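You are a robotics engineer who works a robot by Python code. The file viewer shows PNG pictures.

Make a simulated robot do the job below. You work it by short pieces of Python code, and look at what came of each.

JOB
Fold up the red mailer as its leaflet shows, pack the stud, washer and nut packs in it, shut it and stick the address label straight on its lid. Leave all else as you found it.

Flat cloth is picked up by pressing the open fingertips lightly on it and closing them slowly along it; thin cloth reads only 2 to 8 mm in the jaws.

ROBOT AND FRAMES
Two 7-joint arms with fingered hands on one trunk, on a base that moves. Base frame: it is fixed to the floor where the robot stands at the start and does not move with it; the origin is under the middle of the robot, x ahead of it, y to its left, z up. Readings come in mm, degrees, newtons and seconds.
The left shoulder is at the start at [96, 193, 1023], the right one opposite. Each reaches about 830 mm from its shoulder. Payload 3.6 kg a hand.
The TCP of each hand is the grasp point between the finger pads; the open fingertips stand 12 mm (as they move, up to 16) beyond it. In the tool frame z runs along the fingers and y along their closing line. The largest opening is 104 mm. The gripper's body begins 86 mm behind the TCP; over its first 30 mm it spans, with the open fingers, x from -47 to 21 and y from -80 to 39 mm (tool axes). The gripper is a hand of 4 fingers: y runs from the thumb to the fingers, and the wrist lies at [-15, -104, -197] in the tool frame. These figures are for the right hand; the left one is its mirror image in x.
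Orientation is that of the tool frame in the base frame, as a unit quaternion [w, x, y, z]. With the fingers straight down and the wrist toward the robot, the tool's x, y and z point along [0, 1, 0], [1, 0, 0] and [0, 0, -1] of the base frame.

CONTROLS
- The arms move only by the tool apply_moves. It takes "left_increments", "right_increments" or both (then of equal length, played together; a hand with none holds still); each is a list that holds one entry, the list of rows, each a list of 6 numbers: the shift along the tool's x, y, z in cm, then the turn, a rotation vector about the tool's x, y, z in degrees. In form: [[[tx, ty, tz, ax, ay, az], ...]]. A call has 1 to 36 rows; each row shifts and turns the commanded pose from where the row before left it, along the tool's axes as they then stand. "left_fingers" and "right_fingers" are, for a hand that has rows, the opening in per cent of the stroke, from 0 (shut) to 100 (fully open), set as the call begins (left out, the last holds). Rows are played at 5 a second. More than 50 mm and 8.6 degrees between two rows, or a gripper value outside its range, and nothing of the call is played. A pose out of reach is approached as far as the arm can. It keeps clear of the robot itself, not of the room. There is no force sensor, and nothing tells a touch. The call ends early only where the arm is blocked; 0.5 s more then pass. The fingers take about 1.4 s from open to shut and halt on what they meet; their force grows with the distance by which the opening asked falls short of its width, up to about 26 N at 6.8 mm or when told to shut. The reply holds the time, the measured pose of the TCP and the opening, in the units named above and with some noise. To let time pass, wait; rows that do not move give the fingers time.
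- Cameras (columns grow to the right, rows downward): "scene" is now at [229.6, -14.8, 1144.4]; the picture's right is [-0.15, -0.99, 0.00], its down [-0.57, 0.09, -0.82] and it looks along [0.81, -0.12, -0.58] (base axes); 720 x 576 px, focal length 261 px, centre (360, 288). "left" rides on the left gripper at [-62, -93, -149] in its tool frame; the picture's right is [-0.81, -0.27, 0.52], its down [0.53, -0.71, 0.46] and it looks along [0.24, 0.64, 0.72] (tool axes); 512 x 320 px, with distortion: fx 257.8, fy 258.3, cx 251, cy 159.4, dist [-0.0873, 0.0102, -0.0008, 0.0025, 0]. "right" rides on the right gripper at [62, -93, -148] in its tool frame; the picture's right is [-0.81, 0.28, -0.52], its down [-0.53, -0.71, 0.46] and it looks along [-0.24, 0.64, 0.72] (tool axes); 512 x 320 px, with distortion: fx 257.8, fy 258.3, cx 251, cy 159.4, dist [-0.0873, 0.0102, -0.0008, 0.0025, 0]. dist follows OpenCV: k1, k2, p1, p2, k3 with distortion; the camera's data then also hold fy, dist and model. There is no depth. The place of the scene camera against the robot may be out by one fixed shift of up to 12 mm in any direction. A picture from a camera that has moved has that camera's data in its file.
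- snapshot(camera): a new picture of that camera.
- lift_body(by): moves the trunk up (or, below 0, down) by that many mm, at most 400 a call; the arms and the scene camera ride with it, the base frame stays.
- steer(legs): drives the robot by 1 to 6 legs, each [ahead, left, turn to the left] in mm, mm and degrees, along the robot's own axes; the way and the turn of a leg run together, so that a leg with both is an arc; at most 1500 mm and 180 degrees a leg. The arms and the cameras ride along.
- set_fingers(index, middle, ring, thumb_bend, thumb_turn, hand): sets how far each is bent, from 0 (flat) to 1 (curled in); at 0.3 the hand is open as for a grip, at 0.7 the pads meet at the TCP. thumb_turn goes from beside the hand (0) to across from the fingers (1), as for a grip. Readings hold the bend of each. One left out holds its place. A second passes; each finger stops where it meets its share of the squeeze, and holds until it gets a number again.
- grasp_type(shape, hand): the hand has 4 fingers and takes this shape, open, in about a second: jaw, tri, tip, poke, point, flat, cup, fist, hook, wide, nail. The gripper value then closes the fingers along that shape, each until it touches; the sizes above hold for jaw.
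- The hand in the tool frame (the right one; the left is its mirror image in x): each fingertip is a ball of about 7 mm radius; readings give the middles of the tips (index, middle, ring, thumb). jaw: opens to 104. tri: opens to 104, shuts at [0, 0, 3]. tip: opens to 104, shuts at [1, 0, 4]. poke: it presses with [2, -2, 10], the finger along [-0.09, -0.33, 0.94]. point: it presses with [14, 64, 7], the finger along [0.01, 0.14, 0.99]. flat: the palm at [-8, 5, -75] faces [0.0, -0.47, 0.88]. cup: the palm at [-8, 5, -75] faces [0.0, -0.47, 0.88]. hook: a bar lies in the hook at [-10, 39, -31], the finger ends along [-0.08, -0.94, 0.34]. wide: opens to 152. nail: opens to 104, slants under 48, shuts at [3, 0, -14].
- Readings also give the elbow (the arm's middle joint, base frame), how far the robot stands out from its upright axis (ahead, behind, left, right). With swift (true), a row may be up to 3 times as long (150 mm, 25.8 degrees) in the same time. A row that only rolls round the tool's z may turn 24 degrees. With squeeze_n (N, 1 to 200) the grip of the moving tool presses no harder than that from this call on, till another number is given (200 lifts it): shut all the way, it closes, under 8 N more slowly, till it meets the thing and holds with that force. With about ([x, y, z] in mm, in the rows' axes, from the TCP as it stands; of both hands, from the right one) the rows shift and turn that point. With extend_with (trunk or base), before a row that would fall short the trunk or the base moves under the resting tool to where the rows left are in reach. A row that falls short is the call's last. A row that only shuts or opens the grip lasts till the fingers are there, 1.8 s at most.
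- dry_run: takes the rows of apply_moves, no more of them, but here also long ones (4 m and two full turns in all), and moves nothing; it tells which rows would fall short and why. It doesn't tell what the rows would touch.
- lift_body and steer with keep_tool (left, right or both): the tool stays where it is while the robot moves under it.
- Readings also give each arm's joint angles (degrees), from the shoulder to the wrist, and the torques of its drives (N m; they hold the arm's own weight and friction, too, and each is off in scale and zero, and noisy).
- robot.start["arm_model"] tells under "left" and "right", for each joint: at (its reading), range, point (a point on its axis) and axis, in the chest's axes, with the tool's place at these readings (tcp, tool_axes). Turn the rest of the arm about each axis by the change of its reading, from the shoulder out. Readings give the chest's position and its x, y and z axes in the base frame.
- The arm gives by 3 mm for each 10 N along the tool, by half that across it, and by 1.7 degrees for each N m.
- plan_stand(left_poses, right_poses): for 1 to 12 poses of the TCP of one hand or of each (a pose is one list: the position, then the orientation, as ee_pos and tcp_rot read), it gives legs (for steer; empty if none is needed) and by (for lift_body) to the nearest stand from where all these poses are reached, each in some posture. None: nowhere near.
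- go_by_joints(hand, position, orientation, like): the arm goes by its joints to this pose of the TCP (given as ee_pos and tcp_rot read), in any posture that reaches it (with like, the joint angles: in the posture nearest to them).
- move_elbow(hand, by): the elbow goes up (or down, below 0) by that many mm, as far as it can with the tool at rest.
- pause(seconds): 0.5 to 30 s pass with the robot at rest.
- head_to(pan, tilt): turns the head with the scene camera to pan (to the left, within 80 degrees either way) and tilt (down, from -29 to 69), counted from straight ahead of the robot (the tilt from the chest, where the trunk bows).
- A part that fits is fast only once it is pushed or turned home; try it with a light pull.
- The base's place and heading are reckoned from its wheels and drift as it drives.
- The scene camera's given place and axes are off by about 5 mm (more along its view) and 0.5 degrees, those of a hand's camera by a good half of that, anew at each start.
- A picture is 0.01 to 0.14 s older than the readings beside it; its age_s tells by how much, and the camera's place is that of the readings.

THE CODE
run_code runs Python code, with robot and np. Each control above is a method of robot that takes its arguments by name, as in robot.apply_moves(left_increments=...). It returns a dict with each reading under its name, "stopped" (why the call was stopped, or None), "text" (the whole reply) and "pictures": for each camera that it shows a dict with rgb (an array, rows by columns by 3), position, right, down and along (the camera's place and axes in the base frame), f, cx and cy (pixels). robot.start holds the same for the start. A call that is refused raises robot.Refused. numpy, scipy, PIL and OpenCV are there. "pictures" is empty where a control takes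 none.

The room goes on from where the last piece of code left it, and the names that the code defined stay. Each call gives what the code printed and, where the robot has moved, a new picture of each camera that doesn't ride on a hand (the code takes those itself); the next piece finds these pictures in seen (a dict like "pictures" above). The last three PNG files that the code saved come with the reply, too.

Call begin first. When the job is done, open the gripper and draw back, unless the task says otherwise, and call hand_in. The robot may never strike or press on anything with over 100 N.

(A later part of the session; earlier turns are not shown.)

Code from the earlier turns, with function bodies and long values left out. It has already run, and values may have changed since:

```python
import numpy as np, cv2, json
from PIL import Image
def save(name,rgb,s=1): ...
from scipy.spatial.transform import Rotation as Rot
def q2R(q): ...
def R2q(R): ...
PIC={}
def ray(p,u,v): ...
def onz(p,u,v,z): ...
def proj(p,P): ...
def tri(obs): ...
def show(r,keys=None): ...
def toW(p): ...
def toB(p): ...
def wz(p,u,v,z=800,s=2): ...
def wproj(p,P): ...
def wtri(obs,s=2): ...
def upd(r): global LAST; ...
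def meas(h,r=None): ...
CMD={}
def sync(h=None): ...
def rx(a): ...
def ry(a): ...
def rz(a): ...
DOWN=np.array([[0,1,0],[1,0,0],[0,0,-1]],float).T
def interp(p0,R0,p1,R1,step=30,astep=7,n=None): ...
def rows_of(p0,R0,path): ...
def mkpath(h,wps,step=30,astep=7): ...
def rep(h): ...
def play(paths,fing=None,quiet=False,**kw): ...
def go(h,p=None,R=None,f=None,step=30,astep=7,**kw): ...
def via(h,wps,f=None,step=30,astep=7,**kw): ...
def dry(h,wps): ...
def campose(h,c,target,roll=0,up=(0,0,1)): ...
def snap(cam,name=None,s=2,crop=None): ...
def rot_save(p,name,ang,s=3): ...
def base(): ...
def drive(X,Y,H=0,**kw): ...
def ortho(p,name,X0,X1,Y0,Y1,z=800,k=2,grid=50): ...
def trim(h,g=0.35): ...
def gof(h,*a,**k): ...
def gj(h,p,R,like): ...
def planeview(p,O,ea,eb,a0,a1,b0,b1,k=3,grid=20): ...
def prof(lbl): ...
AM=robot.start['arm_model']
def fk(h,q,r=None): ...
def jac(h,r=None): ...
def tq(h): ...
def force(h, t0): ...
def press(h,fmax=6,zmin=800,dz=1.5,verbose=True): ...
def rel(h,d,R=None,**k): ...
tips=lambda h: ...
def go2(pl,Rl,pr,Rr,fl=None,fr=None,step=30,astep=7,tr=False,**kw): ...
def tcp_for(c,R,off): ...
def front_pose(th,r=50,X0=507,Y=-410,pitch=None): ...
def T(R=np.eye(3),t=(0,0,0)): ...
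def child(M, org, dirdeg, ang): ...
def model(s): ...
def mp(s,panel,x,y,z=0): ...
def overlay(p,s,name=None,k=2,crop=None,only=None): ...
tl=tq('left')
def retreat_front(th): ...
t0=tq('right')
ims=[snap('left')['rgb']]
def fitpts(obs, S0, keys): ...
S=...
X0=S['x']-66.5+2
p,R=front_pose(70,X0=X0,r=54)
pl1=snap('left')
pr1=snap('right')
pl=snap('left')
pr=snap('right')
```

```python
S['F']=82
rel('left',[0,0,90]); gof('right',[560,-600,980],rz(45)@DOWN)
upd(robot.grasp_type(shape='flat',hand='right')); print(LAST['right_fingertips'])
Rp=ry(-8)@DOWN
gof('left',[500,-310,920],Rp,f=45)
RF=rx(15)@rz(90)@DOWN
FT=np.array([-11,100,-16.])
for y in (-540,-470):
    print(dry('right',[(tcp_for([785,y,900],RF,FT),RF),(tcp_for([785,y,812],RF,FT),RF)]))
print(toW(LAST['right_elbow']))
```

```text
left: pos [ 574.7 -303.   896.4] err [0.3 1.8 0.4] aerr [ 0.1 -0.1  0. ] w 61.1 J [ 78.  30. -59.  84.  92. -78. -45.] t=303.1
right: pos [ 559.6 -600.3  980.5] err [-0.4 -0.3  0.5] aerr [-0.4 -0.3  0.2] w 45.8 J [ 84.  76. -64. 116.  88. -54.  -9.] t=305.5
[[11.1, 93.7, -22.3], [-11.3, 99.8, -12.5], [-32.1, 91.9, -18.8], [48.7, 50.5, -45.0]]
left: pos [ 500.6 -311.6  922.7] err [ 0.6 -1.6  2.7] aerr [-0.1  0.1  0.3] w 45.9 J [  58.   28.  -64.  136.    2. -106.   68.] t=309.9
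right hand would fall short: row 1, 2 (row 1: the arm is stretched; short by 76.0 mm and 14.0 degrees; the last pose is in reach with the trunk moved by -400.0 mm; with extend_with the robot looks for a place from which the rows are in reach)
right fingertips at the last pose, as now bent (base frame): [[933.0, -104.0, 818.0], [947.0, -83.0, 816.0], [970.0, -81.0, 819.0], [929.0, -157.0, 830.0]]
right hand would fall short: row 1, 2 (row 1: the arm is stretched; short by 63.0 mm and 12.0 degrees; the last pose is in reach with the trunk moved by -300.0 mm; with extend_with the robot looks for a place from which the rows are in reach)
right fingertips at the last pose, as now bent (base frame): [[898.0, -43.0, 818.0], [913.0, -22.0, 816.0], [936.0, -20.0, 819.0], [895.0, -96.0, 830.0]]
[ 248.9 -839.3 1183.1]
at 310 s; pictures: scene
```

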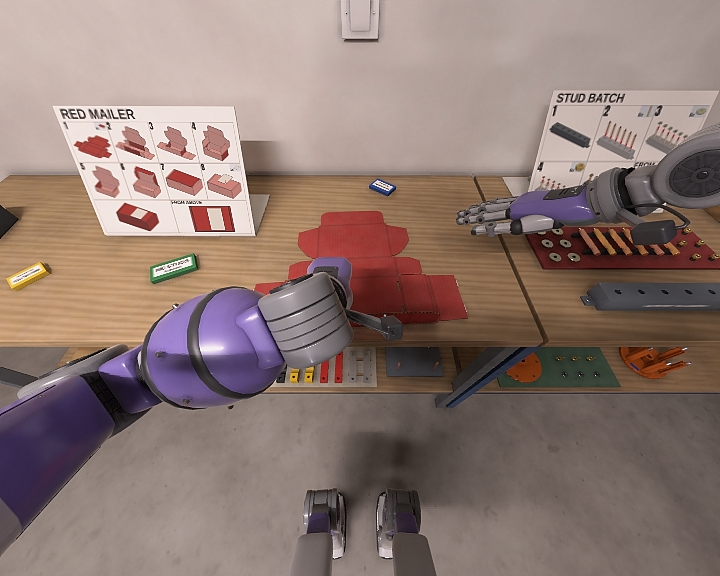

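```python
for yaw in (50,60,70):
    RF=rz(yaw)@ry(-15)@DOWN
    print(yaw,dry('right',[(tcp_for([770,-530,900],RF,FT),RF),(tcp_for([770,-530,812],RF,FT),RF),(tcp_for([790,-470,812],RF,FT),RF)]).split('\n')[0])
for pit in (-20,-8,5):
    print(pit,dry('left',[([503,-312,848],ry(pit)@DOWN),([530,-312,965],ry(pit+10)@DOWN)]).split('\n')[0])
```

```text
50 every row is in reach
60 right hand would fall short: row 2, 3 (row 2: the arm is stretched; short by 11.0 mm and 0.0 degrees; the last pose is in reach with the trunk moved by -100.0 mm; with extend_with the robot looks for a place from which the rows are in reach)
70 right hand would fall short: row 1, 2, 3 (row 1: the arm is stretched; short by 8.0 mm and 1.0 degrees; the last pose is in reach with the trunk moved by -200.0 mm; with extend_with the robot looks for a place from which the rows are in reach)
-20 every row is in reach
-8 every row is in reach
5 every row is in reach
at 310 s; pictures: scene
```

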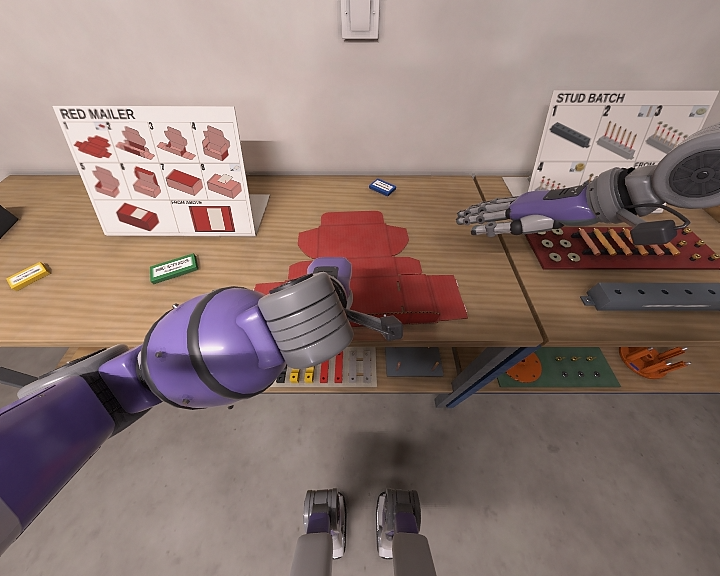

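```python
p=seen['scene']
print('toe',wz(p,320,490,30,1),'thigh', [wz(p,315,537,z,1) for z in (400,500,600)])
upd(robot.head_to(pan=0,tilt=69)); snap('scene','a',1)
print(toW(PIC['a']['position']),LAST['stands out'],base())
print('shelf',wz(p,400,393,400,1),wz(p,440,404,0,1))
```

```text
toe [ 194.1 -193.5   30. ] thigh [array([ 116.5, -233.8,  400. ]), array([ 131.8, -246.4,  500. ]), array([ 147. , -259.1,  600. ])]
[ 236.9 -349.7 1298.5] [564.0, 260.0, 386.0, 558.0] (np.float64(101.74672503743936), np.float64(-350.475867848495), -0.1999999999999993)
shelf [ 468.  -484.1  400. ] [ 510.9 -726.2    0. ]
at 311 s; pictures: scene, a.png
```

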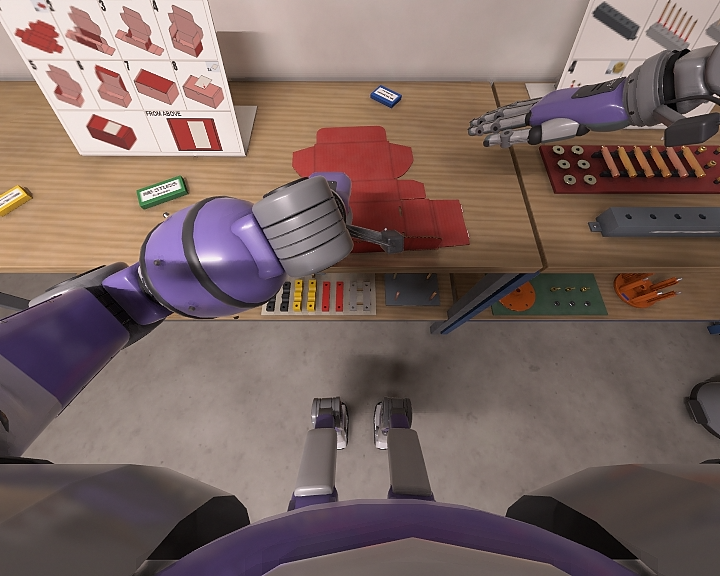

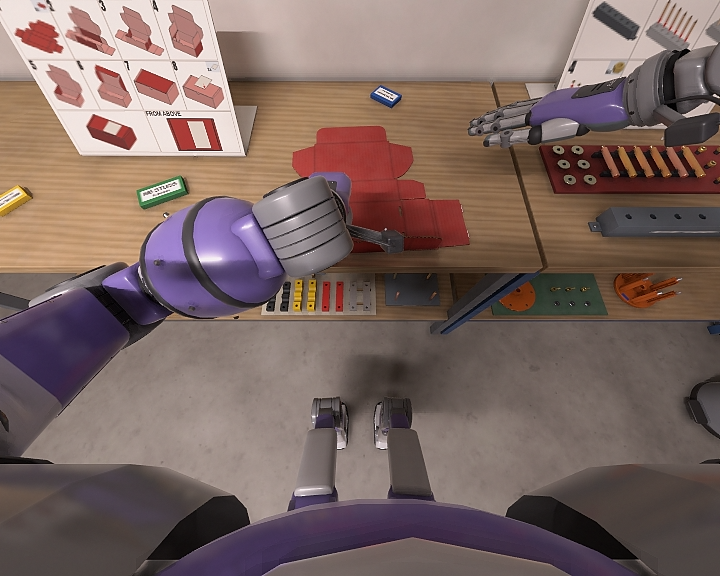

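```python
from scipy.optimize import least_squares
def rodr(a,t):
    K=np.array([[0,-a[2],a[1]],[a[2],0,-a[0]],[-a[1],a[0],0]]); return np.eye(3)+np.sin(t)*K+(1-np.cos(t))*K@K
AMX={h:dict(a=[np.array(a)/np.linalg.norm(a) for a in AM[h]['axis']],c=[np.array(c) for c in AM[h]['point']]) for h in AM}
def fkc(h,q):
    m=AM[h]; R=np.eye(3); t=np.zeros(3); pts=[]
    for i in range(7):
        a=AMX[h]['a'][i]; c=AMX[h]['c'][i]; pts.append(R@c+t)
        Ri=rodr(a,np.radians(q[i]-m['at'][i])); t=R@(c-Ri@c)+t; R=R@Ri
    return R@np.array(m['tcp'])+t, R@np.array(m['tool_axes']).T, pts
def chest(bx,by,bh,z=1226):
    off=np.interp(z,[1034,1226,1312],[82,40,15]); pit=np.interp(z,[1034,1226,1312],[36.8,23.5,16])
    return np.array([bx,by,0])+rz(bh)@[off,0,0]+[0,0,z], rz(bh)@ry(pit)
def ik(h,p,R,st,q0=None):
    o,C=chest(*st); pc=C.T@(np.array(p)-o); Rc=C.T@R
    rng=np.array(AM[h]['range']); q0=np.array([75,45,-58,105,60,-70,10.] if q0 is None else q0,float)
    def res(q):
        P,Rt,_=fkc(h,q); return np.r_[P-pc,300*Rot.from_matrix(Rt@Rc.T).as_rotvec(),0.02*(q[:3]-[75,45,-58])]
    r=least_squares(res,np.clip(q0,rng[:,0]+3,rng[:,1]-3),bounds=(rng[:,0]+2,rng[:,1]-2),max_nfev=60)
    return r.x.round(0),round(float(np.linalg.norm(r.fun[:6])),1)
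RF=rz(85)@ry(-15)@DOWN
poses=[('right',tcp_for([785,-530,812],RF,FT),RF),('right',tcp_for([785,-430,812],RF,FT),RF),('right',tcp_for([560,-430,900],RF,FT),RF),('left',[503,-312,848],ry(-8)@DOWN),('left',[530,-312,965],ry(0)@DOWN),('left',[571,-300,812],ry(-15)@rz(-90)@DOWN)]
for st in [(100,-350,0),(160,-350,15),(180,-330,20),(200,-300,25)]:
    print(st)
    for h,p,R in poses: print('  ',h,*ik(h,p,R,st))
```

```text
(100, -350, 0)
   right [  87.   24.  -80.   11.  137.  -73. -116.] 87.0
   right [  86.   15.  -61.   11.  118.  -70. -110.] 66.5
   right [ 66.  59. -62.  94. 118. -54. -76.] 0.0
   left [ 59.  33. -76. 128.  -2. -94.  78.] 0.0
   left [  76.   29.  -64.  130.   28. -108.   74.] 0.0
   left [ 66.  39. -66.  99.  69. -50. -48.] 0.0
(160, -350, 15)
   right [  75.   41.  -49.   11.  120.  -84. -119.] 21.3
   right [  73.   40.  -59.   28.  128.  -72. -108.] 0.0
   right [  58.   91.  -75.  115.  146.  -31. -100.] 0.0
   left [ 56.  21. -83. 128.  -8. -95.  70.] 0.0
   left [  76.   14.  -72.  131.   25. -112.   72.] 0.0
   left [ 66.  26. -70. 101.  64. -56. -49.] 0.0
(180, -330, 20)
   right [  69.   48.  -46.   11.  124.  -87. -123.] 10.1
   right [  64.   55.  -61.   45.  139.  -65. -108.] 0.0
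   right [  67.  100.  -93.  118.  162.  -30. -119.] 0.0
   left [ 54.  15. -86. 126. -11. -96.  68.] 0.0
   left [  78.    6.  -77.  129.   24. -113.   74.] 0.0
   left [ 65.  20. -72. 101.  60. -59. -47.] 0.0
(200, -300, 25)
   right [  59.   55.  -39.   11.  127.  -90. -126.] 6.6
   right [  56.   67.  -66.   52.  154.  -62. -115.] 0.0
   right [ 51. 109. -91. 117.   8.  35.  32.] 0.0
   left [ 51.   7. -90. 123. -14. -98.  65.] 0.0
   left [  81.   -3.  -83.  126.   26. -113.   79.] 0.0
   left [ 64.  12. -75. 100.  56. -61. -45.] 0.0
at 311 s; pictures: none, as the robot has not moved
```

```python
go('left',[520,-250,960]); go('right',[560,-620,1000])
drive(190,-352,18)
upd(robot.head_to(pan=-15,tilt=58))
gof('left',[500,-250,960],ry(-8)@DOWN)
RF=rz(80)@ry(-15)@DOWN
gof('right',tcp_for([700,-540,930],RF,FT),RF)
ps=snap('scene');pl=snap('left');pr=snap('right')
def three(S,name='a',ps=None,pl=None,pr=None,only=None,crop=(200,130,540,380)):
    ps=ps or snap('scene'); pl=pl or snap('left'); pr=pr or snap('right')
    PIC['ps'],PIC['pl'],PIC['pr']=ps,pl,pr
    if S is None: only=['none'];S=dict(x=0,y=0)
    a=overlay(pl,S,only=only); b=overlay(pr,S,only=only)
    Image.fromarray(np.vstack([a,b])).save(name+'_lr.png')
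    if crop: overlay(ps,S,name+'_s',k=3,crop=list(crop),only=only)
three(S)
```

```text
left: pos [ 518.8 -250.   960.3] err [-1.2  0.   0.3] aerr [-0.   0.1  0. ] w 45.9 J [  60.   39.  -53.  141.   15. -103.   64.] t=312.1
right: pos [ 559.6 -619.8  998.9] err [-0.4  0.2 -1.1] aerr [-0.1 -0.2  0.1] w 0.1 J [ 85.  78. -62. 114.  92. -56. -13.] t=312.7
base [ 187.8 -339.7   18.1] None [565.0, 260.0, 445.0, 561.0]
left: pos [ 537.7 -158.   957.3] err [37.7 92.  -2.7] aerr [ 0.   0.4 12.3] w 45.9 J [  60.   33.  -58.  144.   12. -107.   63.] t=316.4
right: pos [ 672.1 -632.   889.4] err [-1.  -2.9  0.7] aerr [0.  0.  0.1] w 0.1 J [  66.   92.  -77.   84.  159.  -57. -109.] t=318.5
at 318 s; pictures: scene, a_lr.png, a_s.png
```

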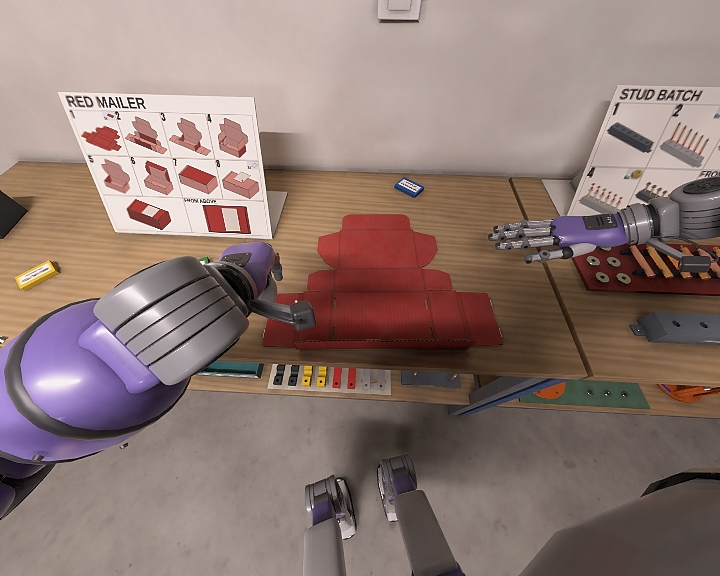

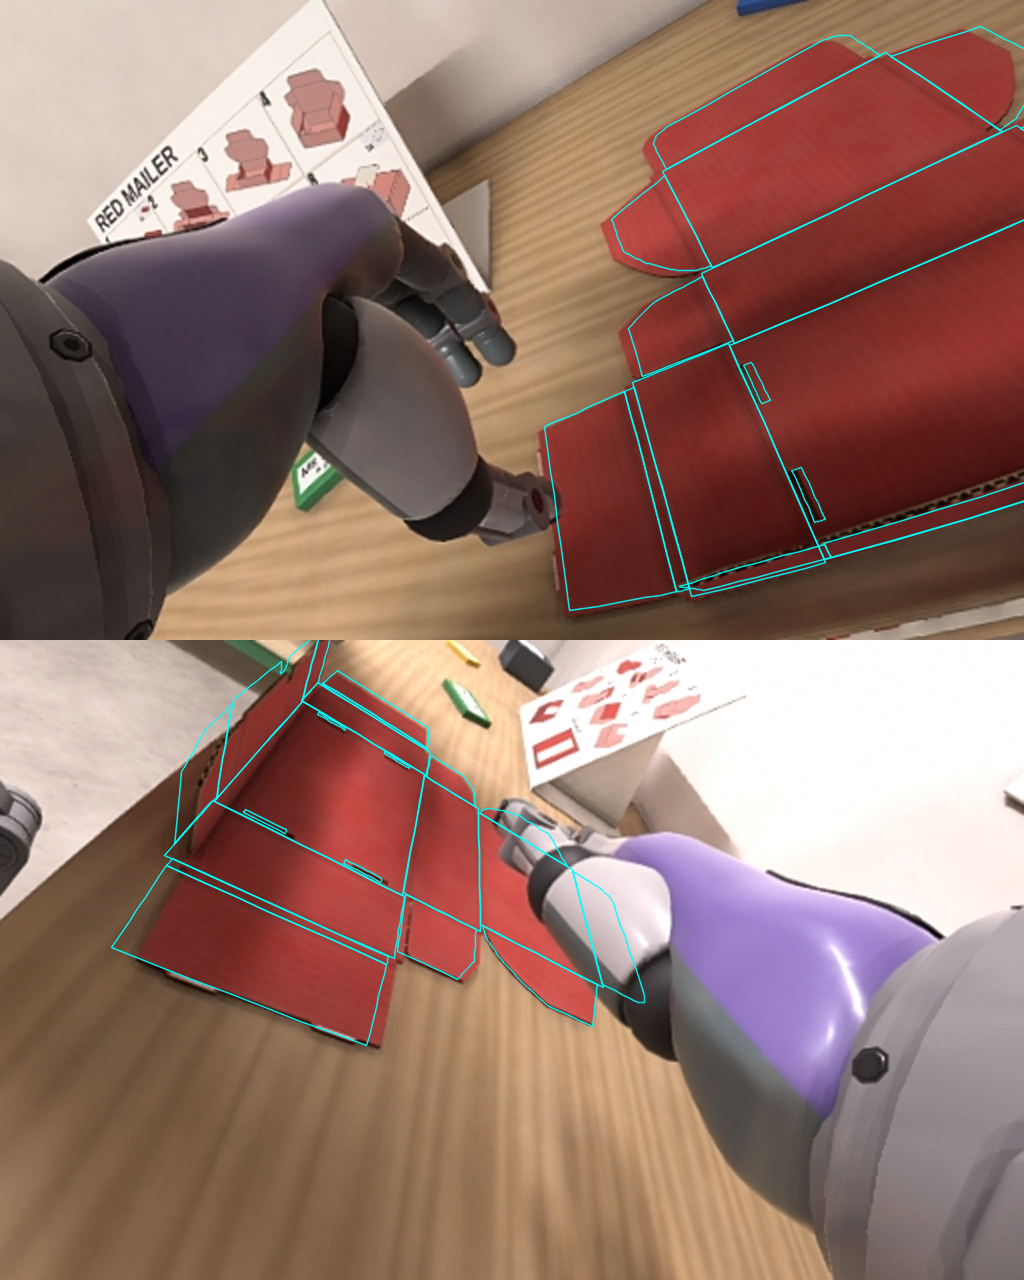

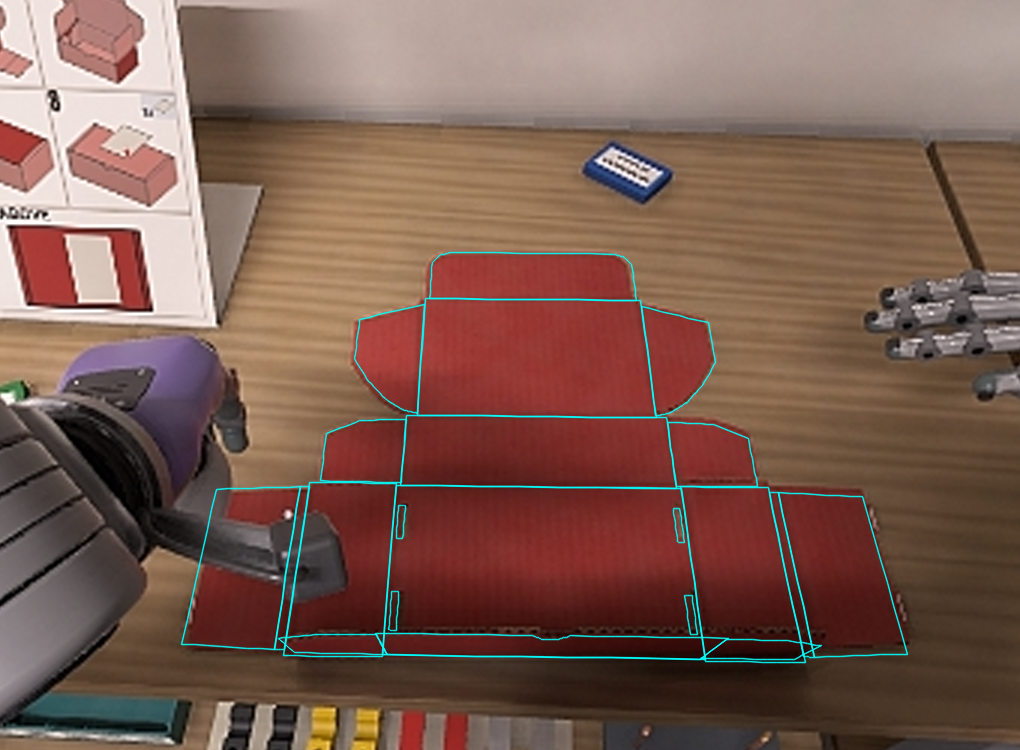

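```python
print(LAST['text'][:300])
sync('left')
_play=play
def play(paths,fing=None,quiet=False,**kw):
    fing=fing or {}
    n=max(len(v) for v in paths.values())
    paths={h:list(v)+[v[-1]]*(n-len(v)) for h,v in paths.items()}
    for i in range(0,n,36):
        a=dict(kw)
        for h,v in paths.items():
            a[h+'_increments']=[rows_of(*CMD[h],v[i:i+36])]
            if h in fing and fing[h] is not None: a[h+'_fingers']=fing[h]
        r=upd(robot.apply_moves(**a))
        for h,v in paths.items(): CMD[h]=v[i:i+36][-1]
        extra=[l for l in r['text'].split('\n') if 'short' in l or 'block' in l or 'reach' in l]
        big=[h for h in paths if np.linalg.norm(meas(h)[0]-CMD[h][0])>16]
        if r['stopped'] or extra or big:
            print('PROBLEM',r['stopped'],extra,big)
            for h in paths: rep(h); sync(h)
            raise RuntimeError('move fell short')
    if not quiet:
        for h in paths: rep(h)
    return True
RL=ry(-15)@rz(-90)@DOWN
print(dry('left',[([575,-230,930],ry(-10)@rz(-45)@DOWN),([575,-290,900],RL),([575,-290,812],RL)]))
```

```text
clock: 318.5
left_ee_pos: [547.1, 125.3, 957.5]
left_tcp_rot: [0.027, 0.41, 0.91, 0.06]
left_grip_width: 45.9
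left_shape: jaw
left_bend: [0.52, 0.52, 0.52, 0.53, 1.0]
left_fingertips: [[-6.4, 29.2, 3.8], [10.5, 30.9, 4.8], [27.0, 31.3, 0.0], [-0.5, -31.0, 3.0]]
left_joint angles: [59.7, 33.5, -57.8,
every row is in reach
left fingertips at the last pose, as now bent (base frame): [[654.0, 0.0, 807.0], [669.0, 8.0, 812.0], [682.0, 15.0, 820.0], [629.0, 56.0, 810.0]]
at 318 s; pictures: scene
```

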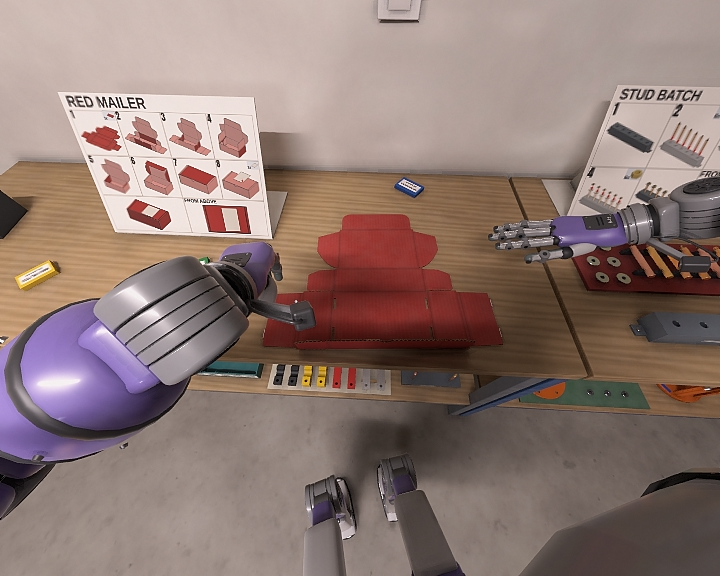

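```python
gof('left',[575,-230,930],ry(-10)@rz(-45)@DOWN,f=60); gof('left',[577,-295,900],RL); gof('left',[577,-295,835]); gof('left',[577,-295,820]); press('left',8,805)
gof('right',tcp_for([775,-540,860],RF,FT),RF)
three(S)
```

```text
left: pos [ 574.6 -228.   930.5] err [-0.4  2.   0.5] aerr [ 0.2 -0.3 -0.1] w 62.0 J [ 71.  38. -66. 128.  43. -65.  15.] t=320.8
left: pos [ 576.5 -295.3  900.2] err [-0.5 -0.3  0.2] aerr [ 0.1 -0.1  0. ] w 62.0 J [ 82.  27. -78. 112.  69. -58. -34.] t=322.7
left: pos [ 577.8 -294.   834.4] err [ 0.8  1.  -0.6] aerr [ 0.  -0.2 -0.1] w 62.0 J [ 76.  26. -81. 106.  65. -52. -40.] t=323.7
left: pos [ 575.5 -293.9  819.4] err [-1.5  1.1 -0.6] aerr [ 0.1 -0.  -0.1] w 62.0 J [ 74.  26. -82. 104.  65. -51. -41.] t=324.3
left press [(818.3, 817.4, -1.5), (816.8, 816.7, -0.7), (815.3, 815.9, -0.9), (813.8, 816.6, -5.1), (812.3, 817.8, -7.5), (810.8, 815.2, -9.9)] [[-5.9, 36.9, 3.5], [10.6, 37.9, 4.0], [27.1, 38.5, 0.4], [0.1, -39.3, 3.2]]
right: pos [ 747.1 -630.5  817.6] err [-1.1 -1.3 -1.1] aerr [-0.1 -0.1  0.2] w 0.1 J [  68.   68.  -74.   50.  154.  -68. -112.] t=329.2
at 329 s; pictures: scene, a_lr.png, a_s.png
```

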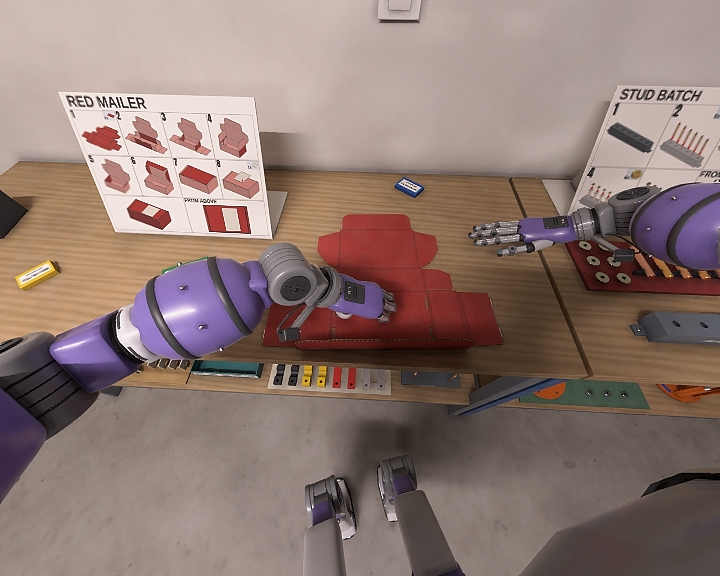

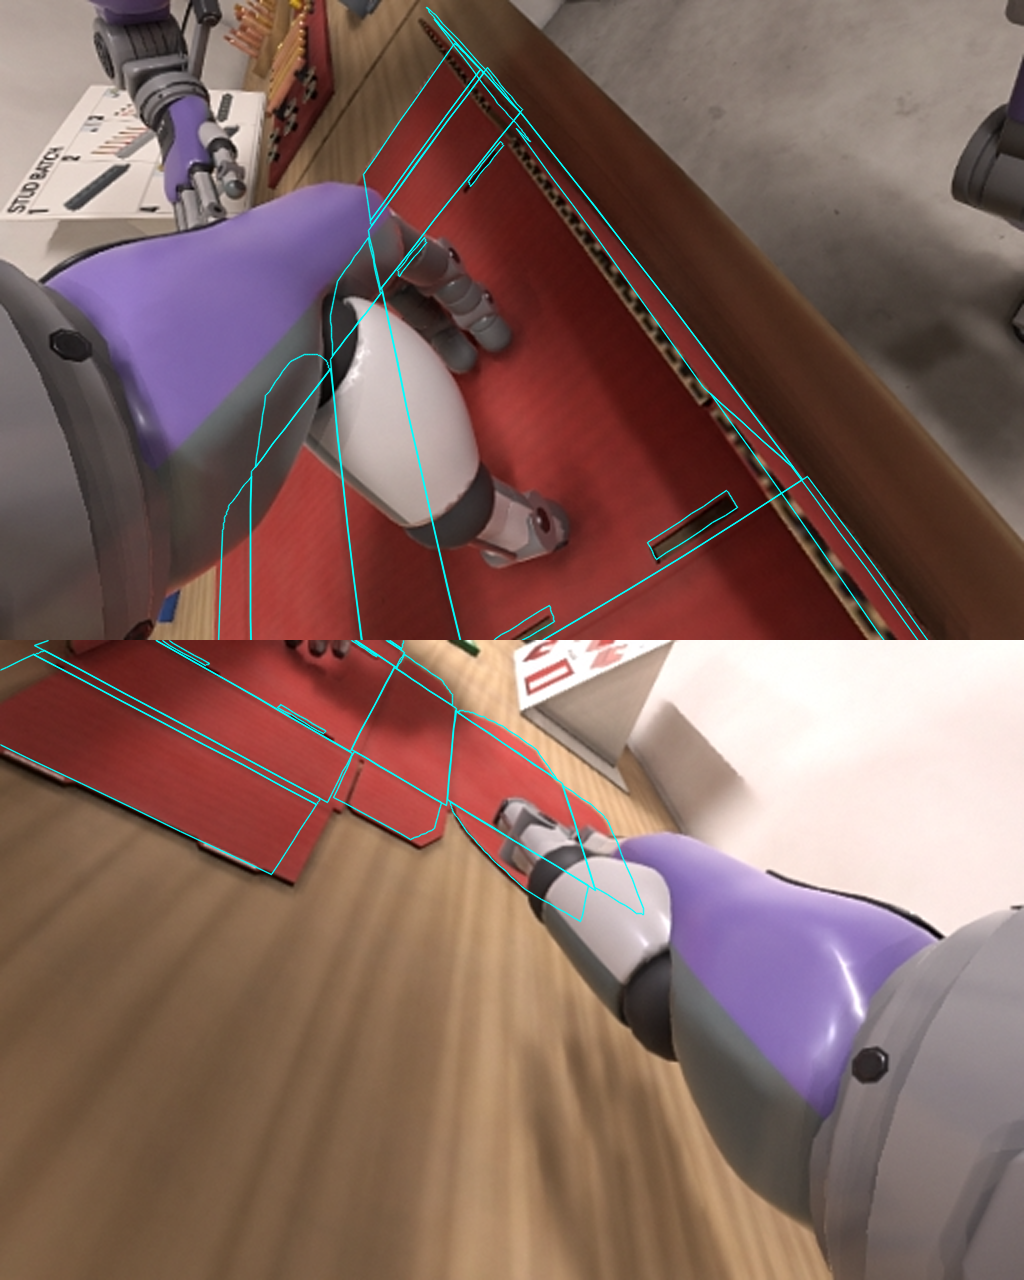

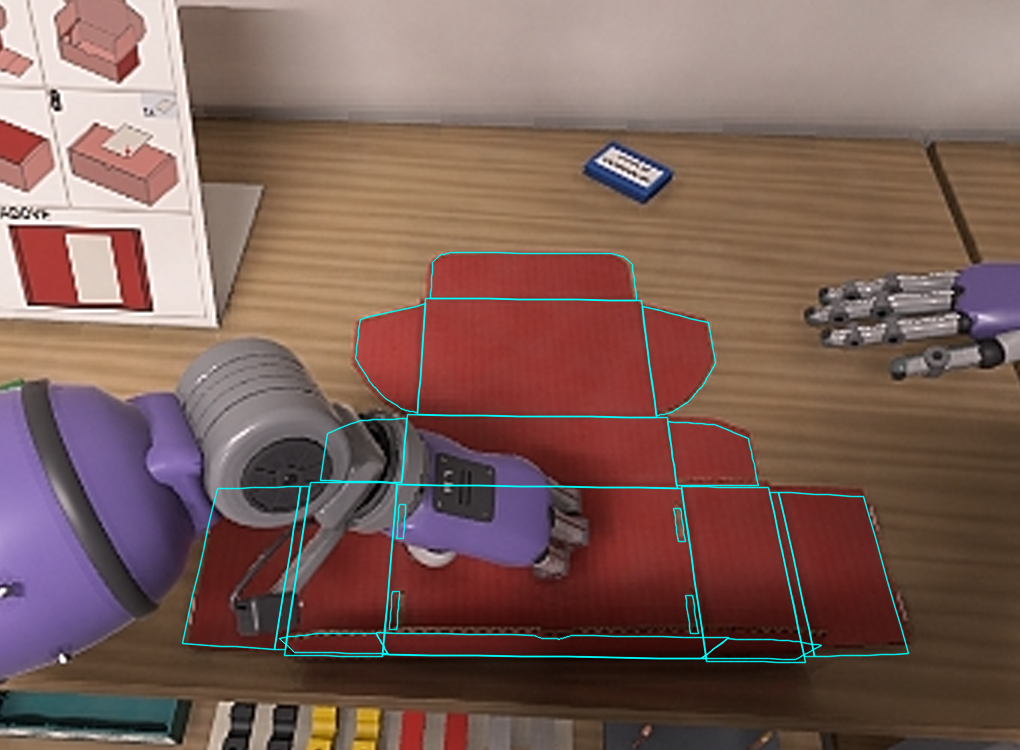

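```python
pl,pr,ps=PIC['pl'],PIC['pr'],PIC['ps']
S=fitpts([(pl,694,529,2,'floor',-35,102.5),(pl,483,170,2,'floor',-35,-102.5),(pr,294,241,2,'R2',63,61),(pr,340,170,2,'R',66,68),(pl,709,404,2,'F',65,-104.5)],S,['x','y','yaw','F'])
rel('left',[0,0,100])
Rp=rz(3-20)@ry(-8)@DOWN
Rp=rz(3)@ry(-8)@DOWN
g=mp(S,'F',45,-30,-1.5); print(g)
print(dry('left',[([560,-290,920],rz(-45)@ry(-8)@DOWN),(g+[0,0,50],Rp),(g,Rp),(g+[25,0,115],Rp)]))
```

```text
{'x': 581.6, 'y': -335.7, 'yaw': 3.7, 'F': 82.8} res [0.5 1.5 1.3 2.6 2. ]
left: pos [ 578.1 -296.7  912.3] err [ 1.6 -2.1  1.5] aerr [-0.1  0.   0.1] w 64.3 J [ 83.  26. -77. 113.  70. -60. -33.] t=330.4
[ 506.2 -310.5  847. ]
every row is in reach
left fingertips at the last pose, as now bent (base frame): [[652.0, 3.0, 964.0], [643.0, 17.0, 964.0], [635.0, 31.0, 968.0], [584.0, -33.0, 954.0]]
at 330 s; pictures: scene
```

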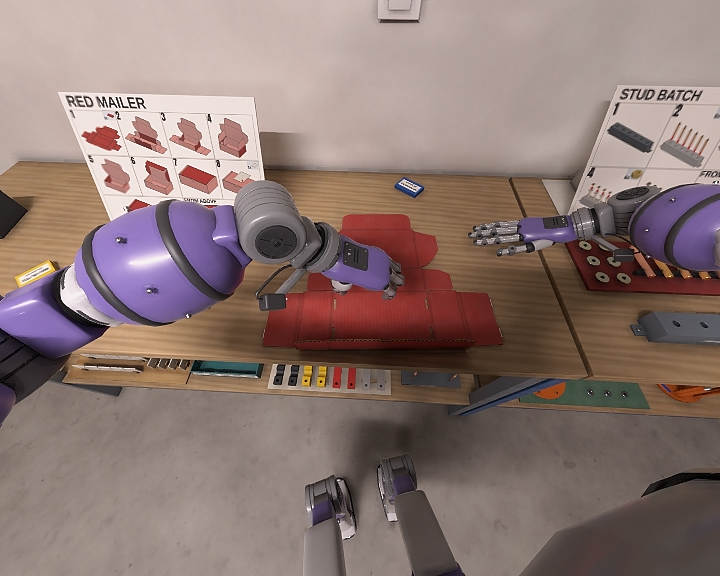

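```python
gof('left',[560,-290,920],rz(-45)@ry(-8)@DOWN,f=40); gof('left',g+[0,0,50],Rp); gof('left',g+[0,0,2],step=15)
go('left',f=0,squeeze_n=15); print(LAST['left_fingertips'])
def about(p,R,o,axis,ang):
    Q=Rot.from_rotvec(np.array(axis,float)/np.linalg.norm(axis)*np.radians(ang)).as_matrix(); return o+Q@(p-o),Q@R
far=mp(S,'T',59,0); ay=rz(S['yaw'])@[0,1,0]
P0,R0=CMD['left']
def liftpose(a): return about(P0,R0,far,ay,a)[0],about(P0,R0,far,ay,a*0.4)[1]
play({'left':[liftpose(a) for a in np.linspace(1,16,12)]})
def tilted(S,a):
    c=about(np.array([S['x'],S['y'],802.5]),np.eye(3),far,ay,a)[0]; return dict(S,x=c[0],y=c[1],z=c[2],pitch=a)
three(tilted(S,16))
```

```text
left: pos [ 560.8 -290.   921.3] err [ 0.8 -0.   1.3] aerr [ 0.1 -0.3  0.2] w 42.1 J [ 69.  30. -69. 127.  40. -66.  22.] t=332.3
left: pos [ 509.1 -310.8  898.5] err [ 2.9 -0.2  1.5] aerr [-0.1 -0.1  0.1] w 42.1 J [  51.   12.  -78.  133.  -12. -107.   62.] t=334.1
left: pos [ 505.2 -310.4  845.4] err [-1.   0.1 -3.6] aerr [-0.1 -0.  -0.2] w 42.1 J [ 48.  16. -82. 128. -15. -98.  66.] t=335.3
left: pos [ 505.3 -310.6  845.8] err [-0.5 -0.1 -1.9] aerr [-0.  -0.  -0.1] w 0.0 J [ 48.  16. -82. 128. -15. -98.  66.] t=337.4
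[[-6.0, 2.7, 4.5], [11.1, 3.2, 3.5], [27.9, 1.9, 1.1], [-0.3, -10.1, 3.7]]
left: pos [ 535.4 -309.2  955.2] err [ 1.9 -0.5  0.5] aerr [ 0.2  0.2 -0.1] w 0.0 J [  73.    9.  -76.  131.   18. -115.   74.] t=340.2
at 340 s; pictures: scene, a_lr.png, a_s.png
```

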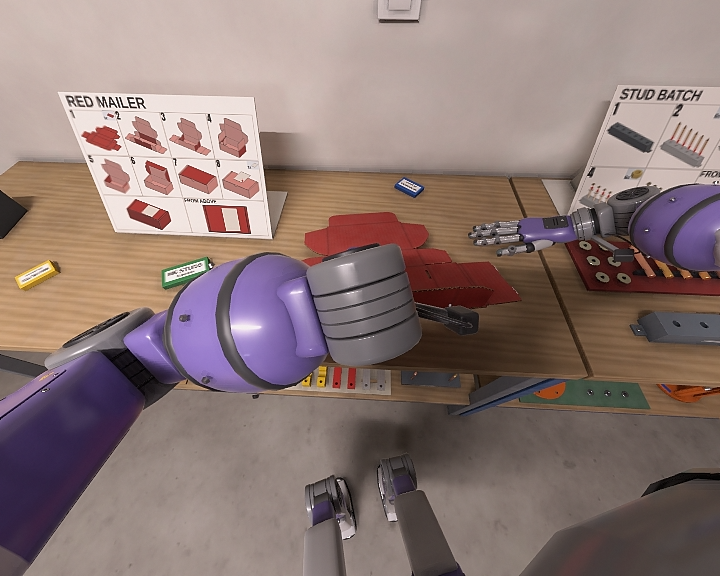

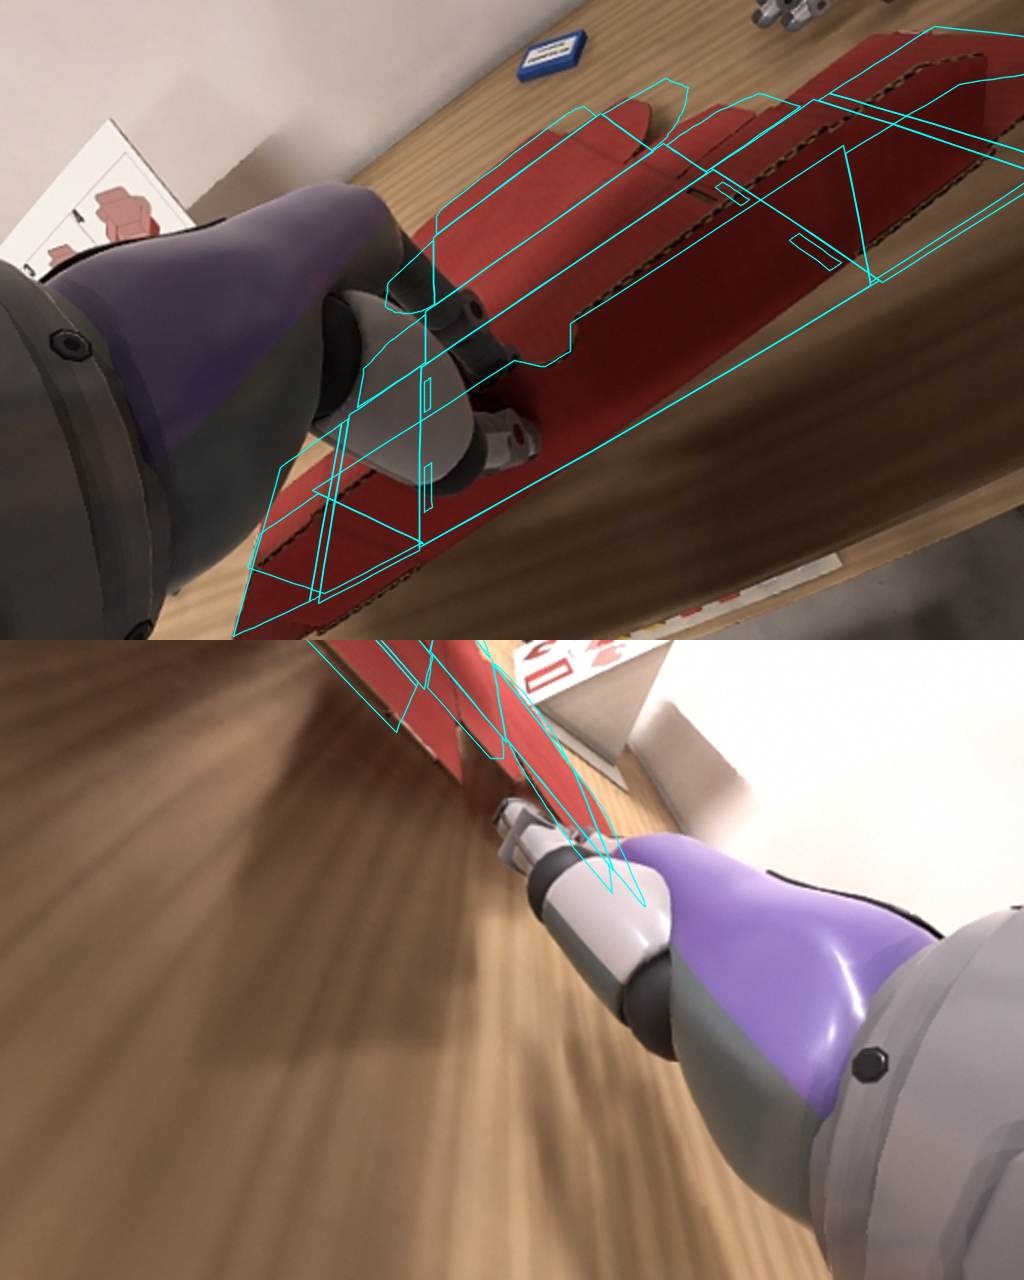

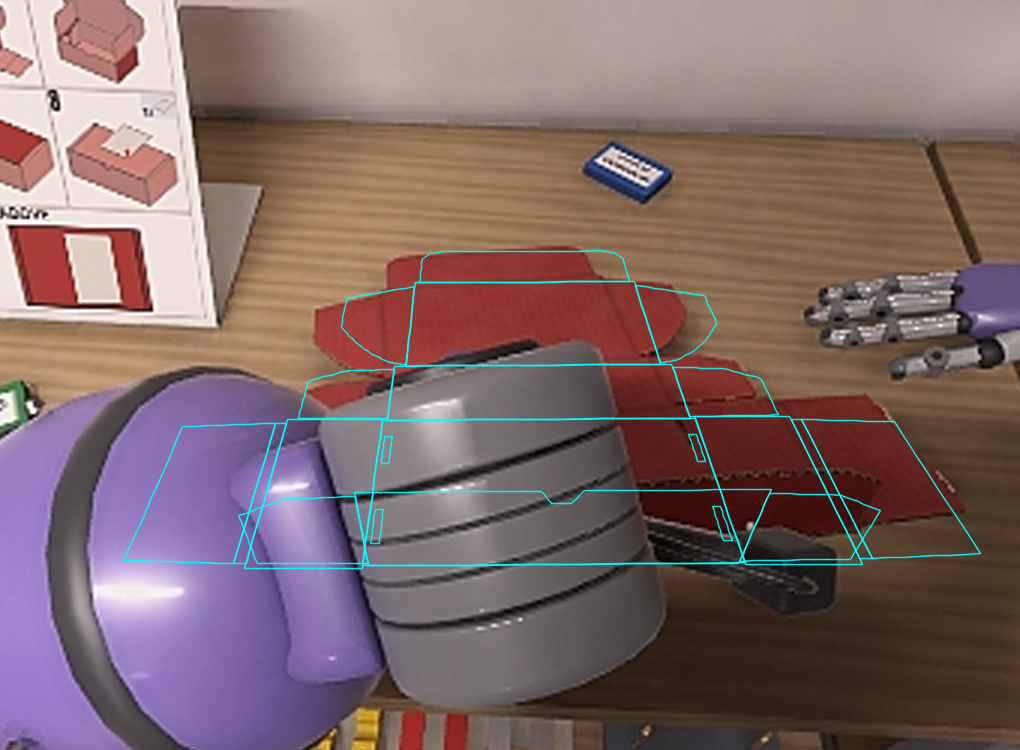

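```python
pl,pr,ps=PIC['pl'],PIC['pr'],PIC['ps']
def sc(u,v): return (ps,u+600,v+390,3)
St=fitpts([(*sc(867,395),'R2',63,61),(*sc(966,512),'R2',63,-61),(*sc(679,291),'DR',56,103),(*sc(316,309),'DL',56,-103),(pr,461,143,2,'R2',63,61),(pl,637,98,2,'DR',56,103),(pl,863,33,2,'R2',63,61),(pl,700,196,2,'floor',35,-102.5)],tilted(S,16),['x','y','z','yaw','pitch','roll','B'])
for pt in [('DR',56,103),('DR',56,58),('DR',27,16),('DR',0,60),('BR',62,-47),('BR',62,-3),('R2',63,61),('T',59,0)]: print(pt,mp(St,*pt,-3))
print(tips('right'))
```

```text
{'x': 603.0, 'y': -329.6, 'z': 889.1, 'yaw': 8.5, 'pitch': 17.9, 'roll': 0.7, 'B': -0.2} res [1.9 3.6 7.5 4.3 1.9 1.4 8.  3.8]
('DR', 56, 103) [ 845.4 -447.   811.5]
('DR', 56, 58) [ 803.1 -453.3  825.5]
('DR', 27, 16) [ 759.5 -430.5  838.9]
('DR', 0, 60) [ 796.9 -397.6  825.5]
('BR', 62, -47) [ 644.5 -491.7  878.5]
('BR', 62, -3) [ 685.8 -485.5  864.8]
('R2', 63, 61) [ 694.6 -562.6  864.7]
('T', 59, 0) [ 903.4 -284.7  786.9]
[[ 750.7 -543.3  866.5]
 [ 775.8 -535.3  863.8]
 [ 794.2 -547.6  866.7]
 [ 715.4 -581.9  877.9]]
at 340 s; pictures: none, as the robot has not moved
```

```python
print(LAST['right_fingertips'])
FT=np.array([-11,104,-17.])
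RF=rz(88)@ry(-14)@DOWN
print(dry('right',[(tcp_for([785,-490,860],RF,FT),RF),(tcp_for([785,-480,811],RF,FT),RF),(tcp_for([785,-415,811],RF,FT),RF)]))
gof('right',tcp_for([785,-495,860],RF,FT),RF); gof('right',tcp_for([785,-480,825],RF,FT),RF,step=15); gof('right',tcp_for([785,-470,812],RF,FT),RF,step=10)
print(tips('right'))
three(None)
```

```text
[[12.0, 95.1, -24.5], [-11.4, 106.2, -18.7], [-31.6, 98.3, -23.8], [40.1, 55.4, -46.9]]
every row is in reach
right fingertips at the last pose, as now bent (base frame): [[873.0, 3.0, 817.0], [888.0, 23.0, 814.0], [911.0, 25.0, 817.0], [867.0, -50.0, 829.0]]
right: pos [ 770.9 -592.4  820.5] err [ 0.2 -1.   2.2] aerr [ 0.1 -0.2 -0.1] w 0.1 J [  74.   59.  -71.   40.  143.  -76. -111.] t=341.8
right: pos [ 771.5 -576.2  784.1] err [0.9 0.1 0.8] aerr [ 0.1 -0.1 -0.1] w 0.1 J [  72.   52.  -70.   32.  142.  -76. -115.] t=343.0
right: pos [ 772.3 -564.4  771.8] err [1.7 2.  1.5] aerr [ 0.   0.3 -0.1] w 0.1 J [  72.   50.  -69.   29.  142.  -76. -115.] t=343.8
[[ 762.4 -479.   817.7]
 [ 786.2 -467.6  814.7]
 [ 806.1 -477.2  817.7]
 [ 732.8 -521.9  829.8]]
at 344 s; pictures: scene, a_lr.png, a_s.png
```

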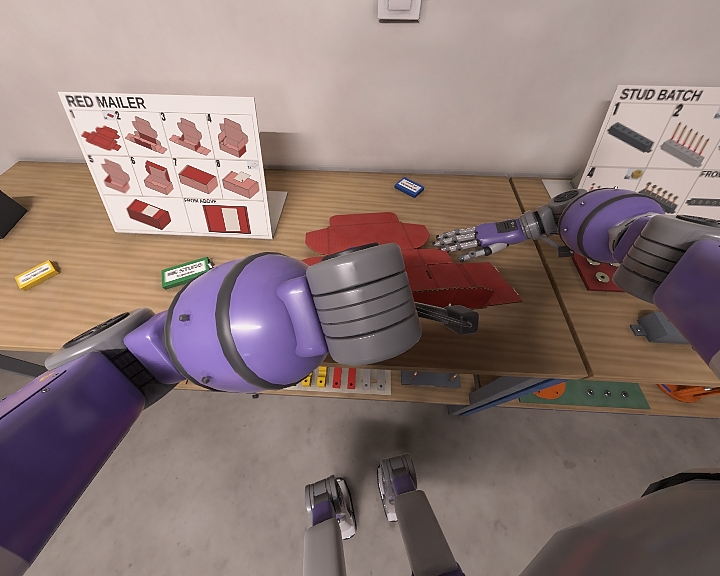

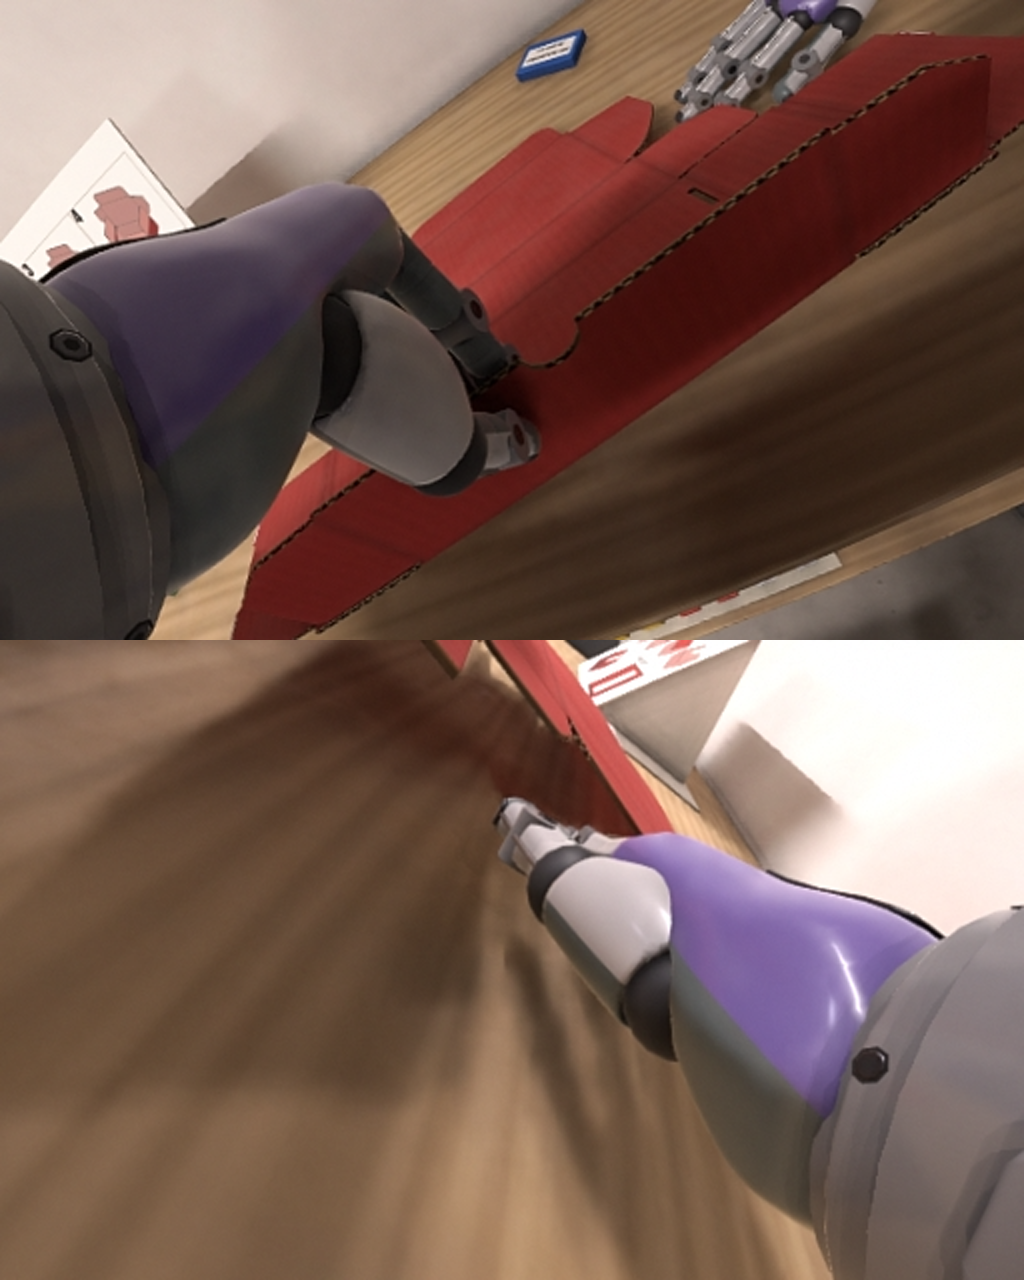

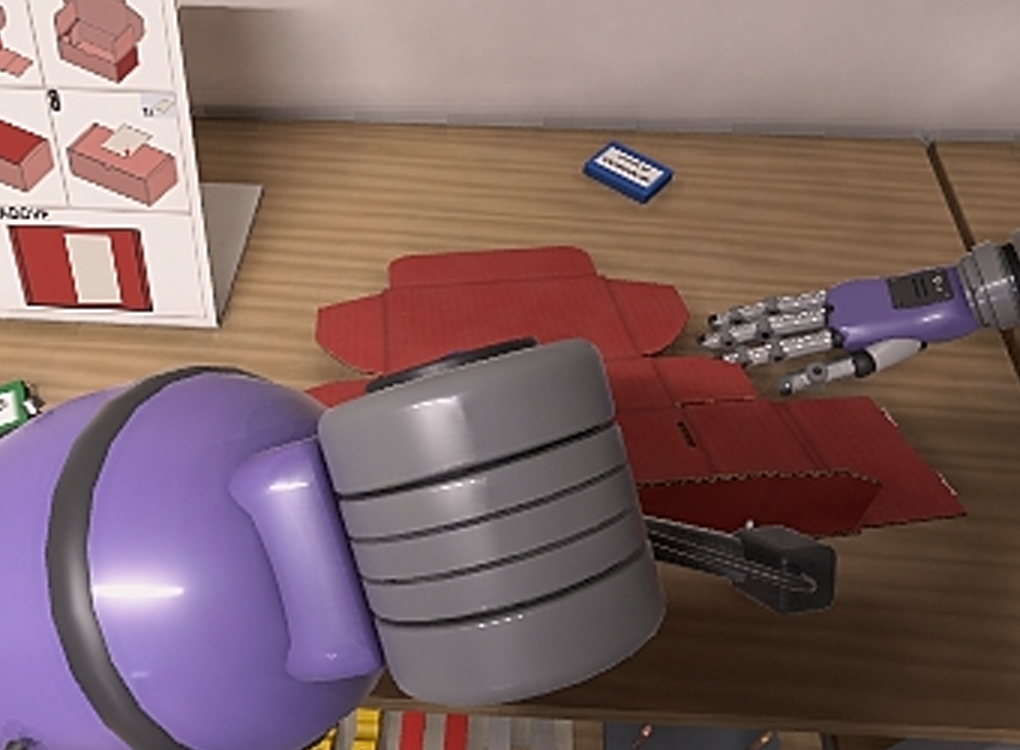

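```python
go('right',tcp_for([788,-418,810],RF,FT),RF,step=6); print(tips('right'))
ps1=snap('scene'); pr1=snap('right'); pl1=snap('left')
save('b.png',np.hstack([pl1['rgb'],pr1['rgb']]),1.3)
```

```text
right: pos [ 774.6 -513.6  766.9] err [ 1.   0.8 -1.4] aerr [-0.   0.2 -0.1] w 0.1 J [  70.   50.  -69.   41.  139.  -67. -109.] t=346.0
[[ 764.6 -427.6  815.1]
 [ 788.5 -416.3  812.2]
 [ 808.3 -425.9  815.2]
 [ 735.  -470.6  827.3]]
at 346 s; pictures: scene, b.png
```

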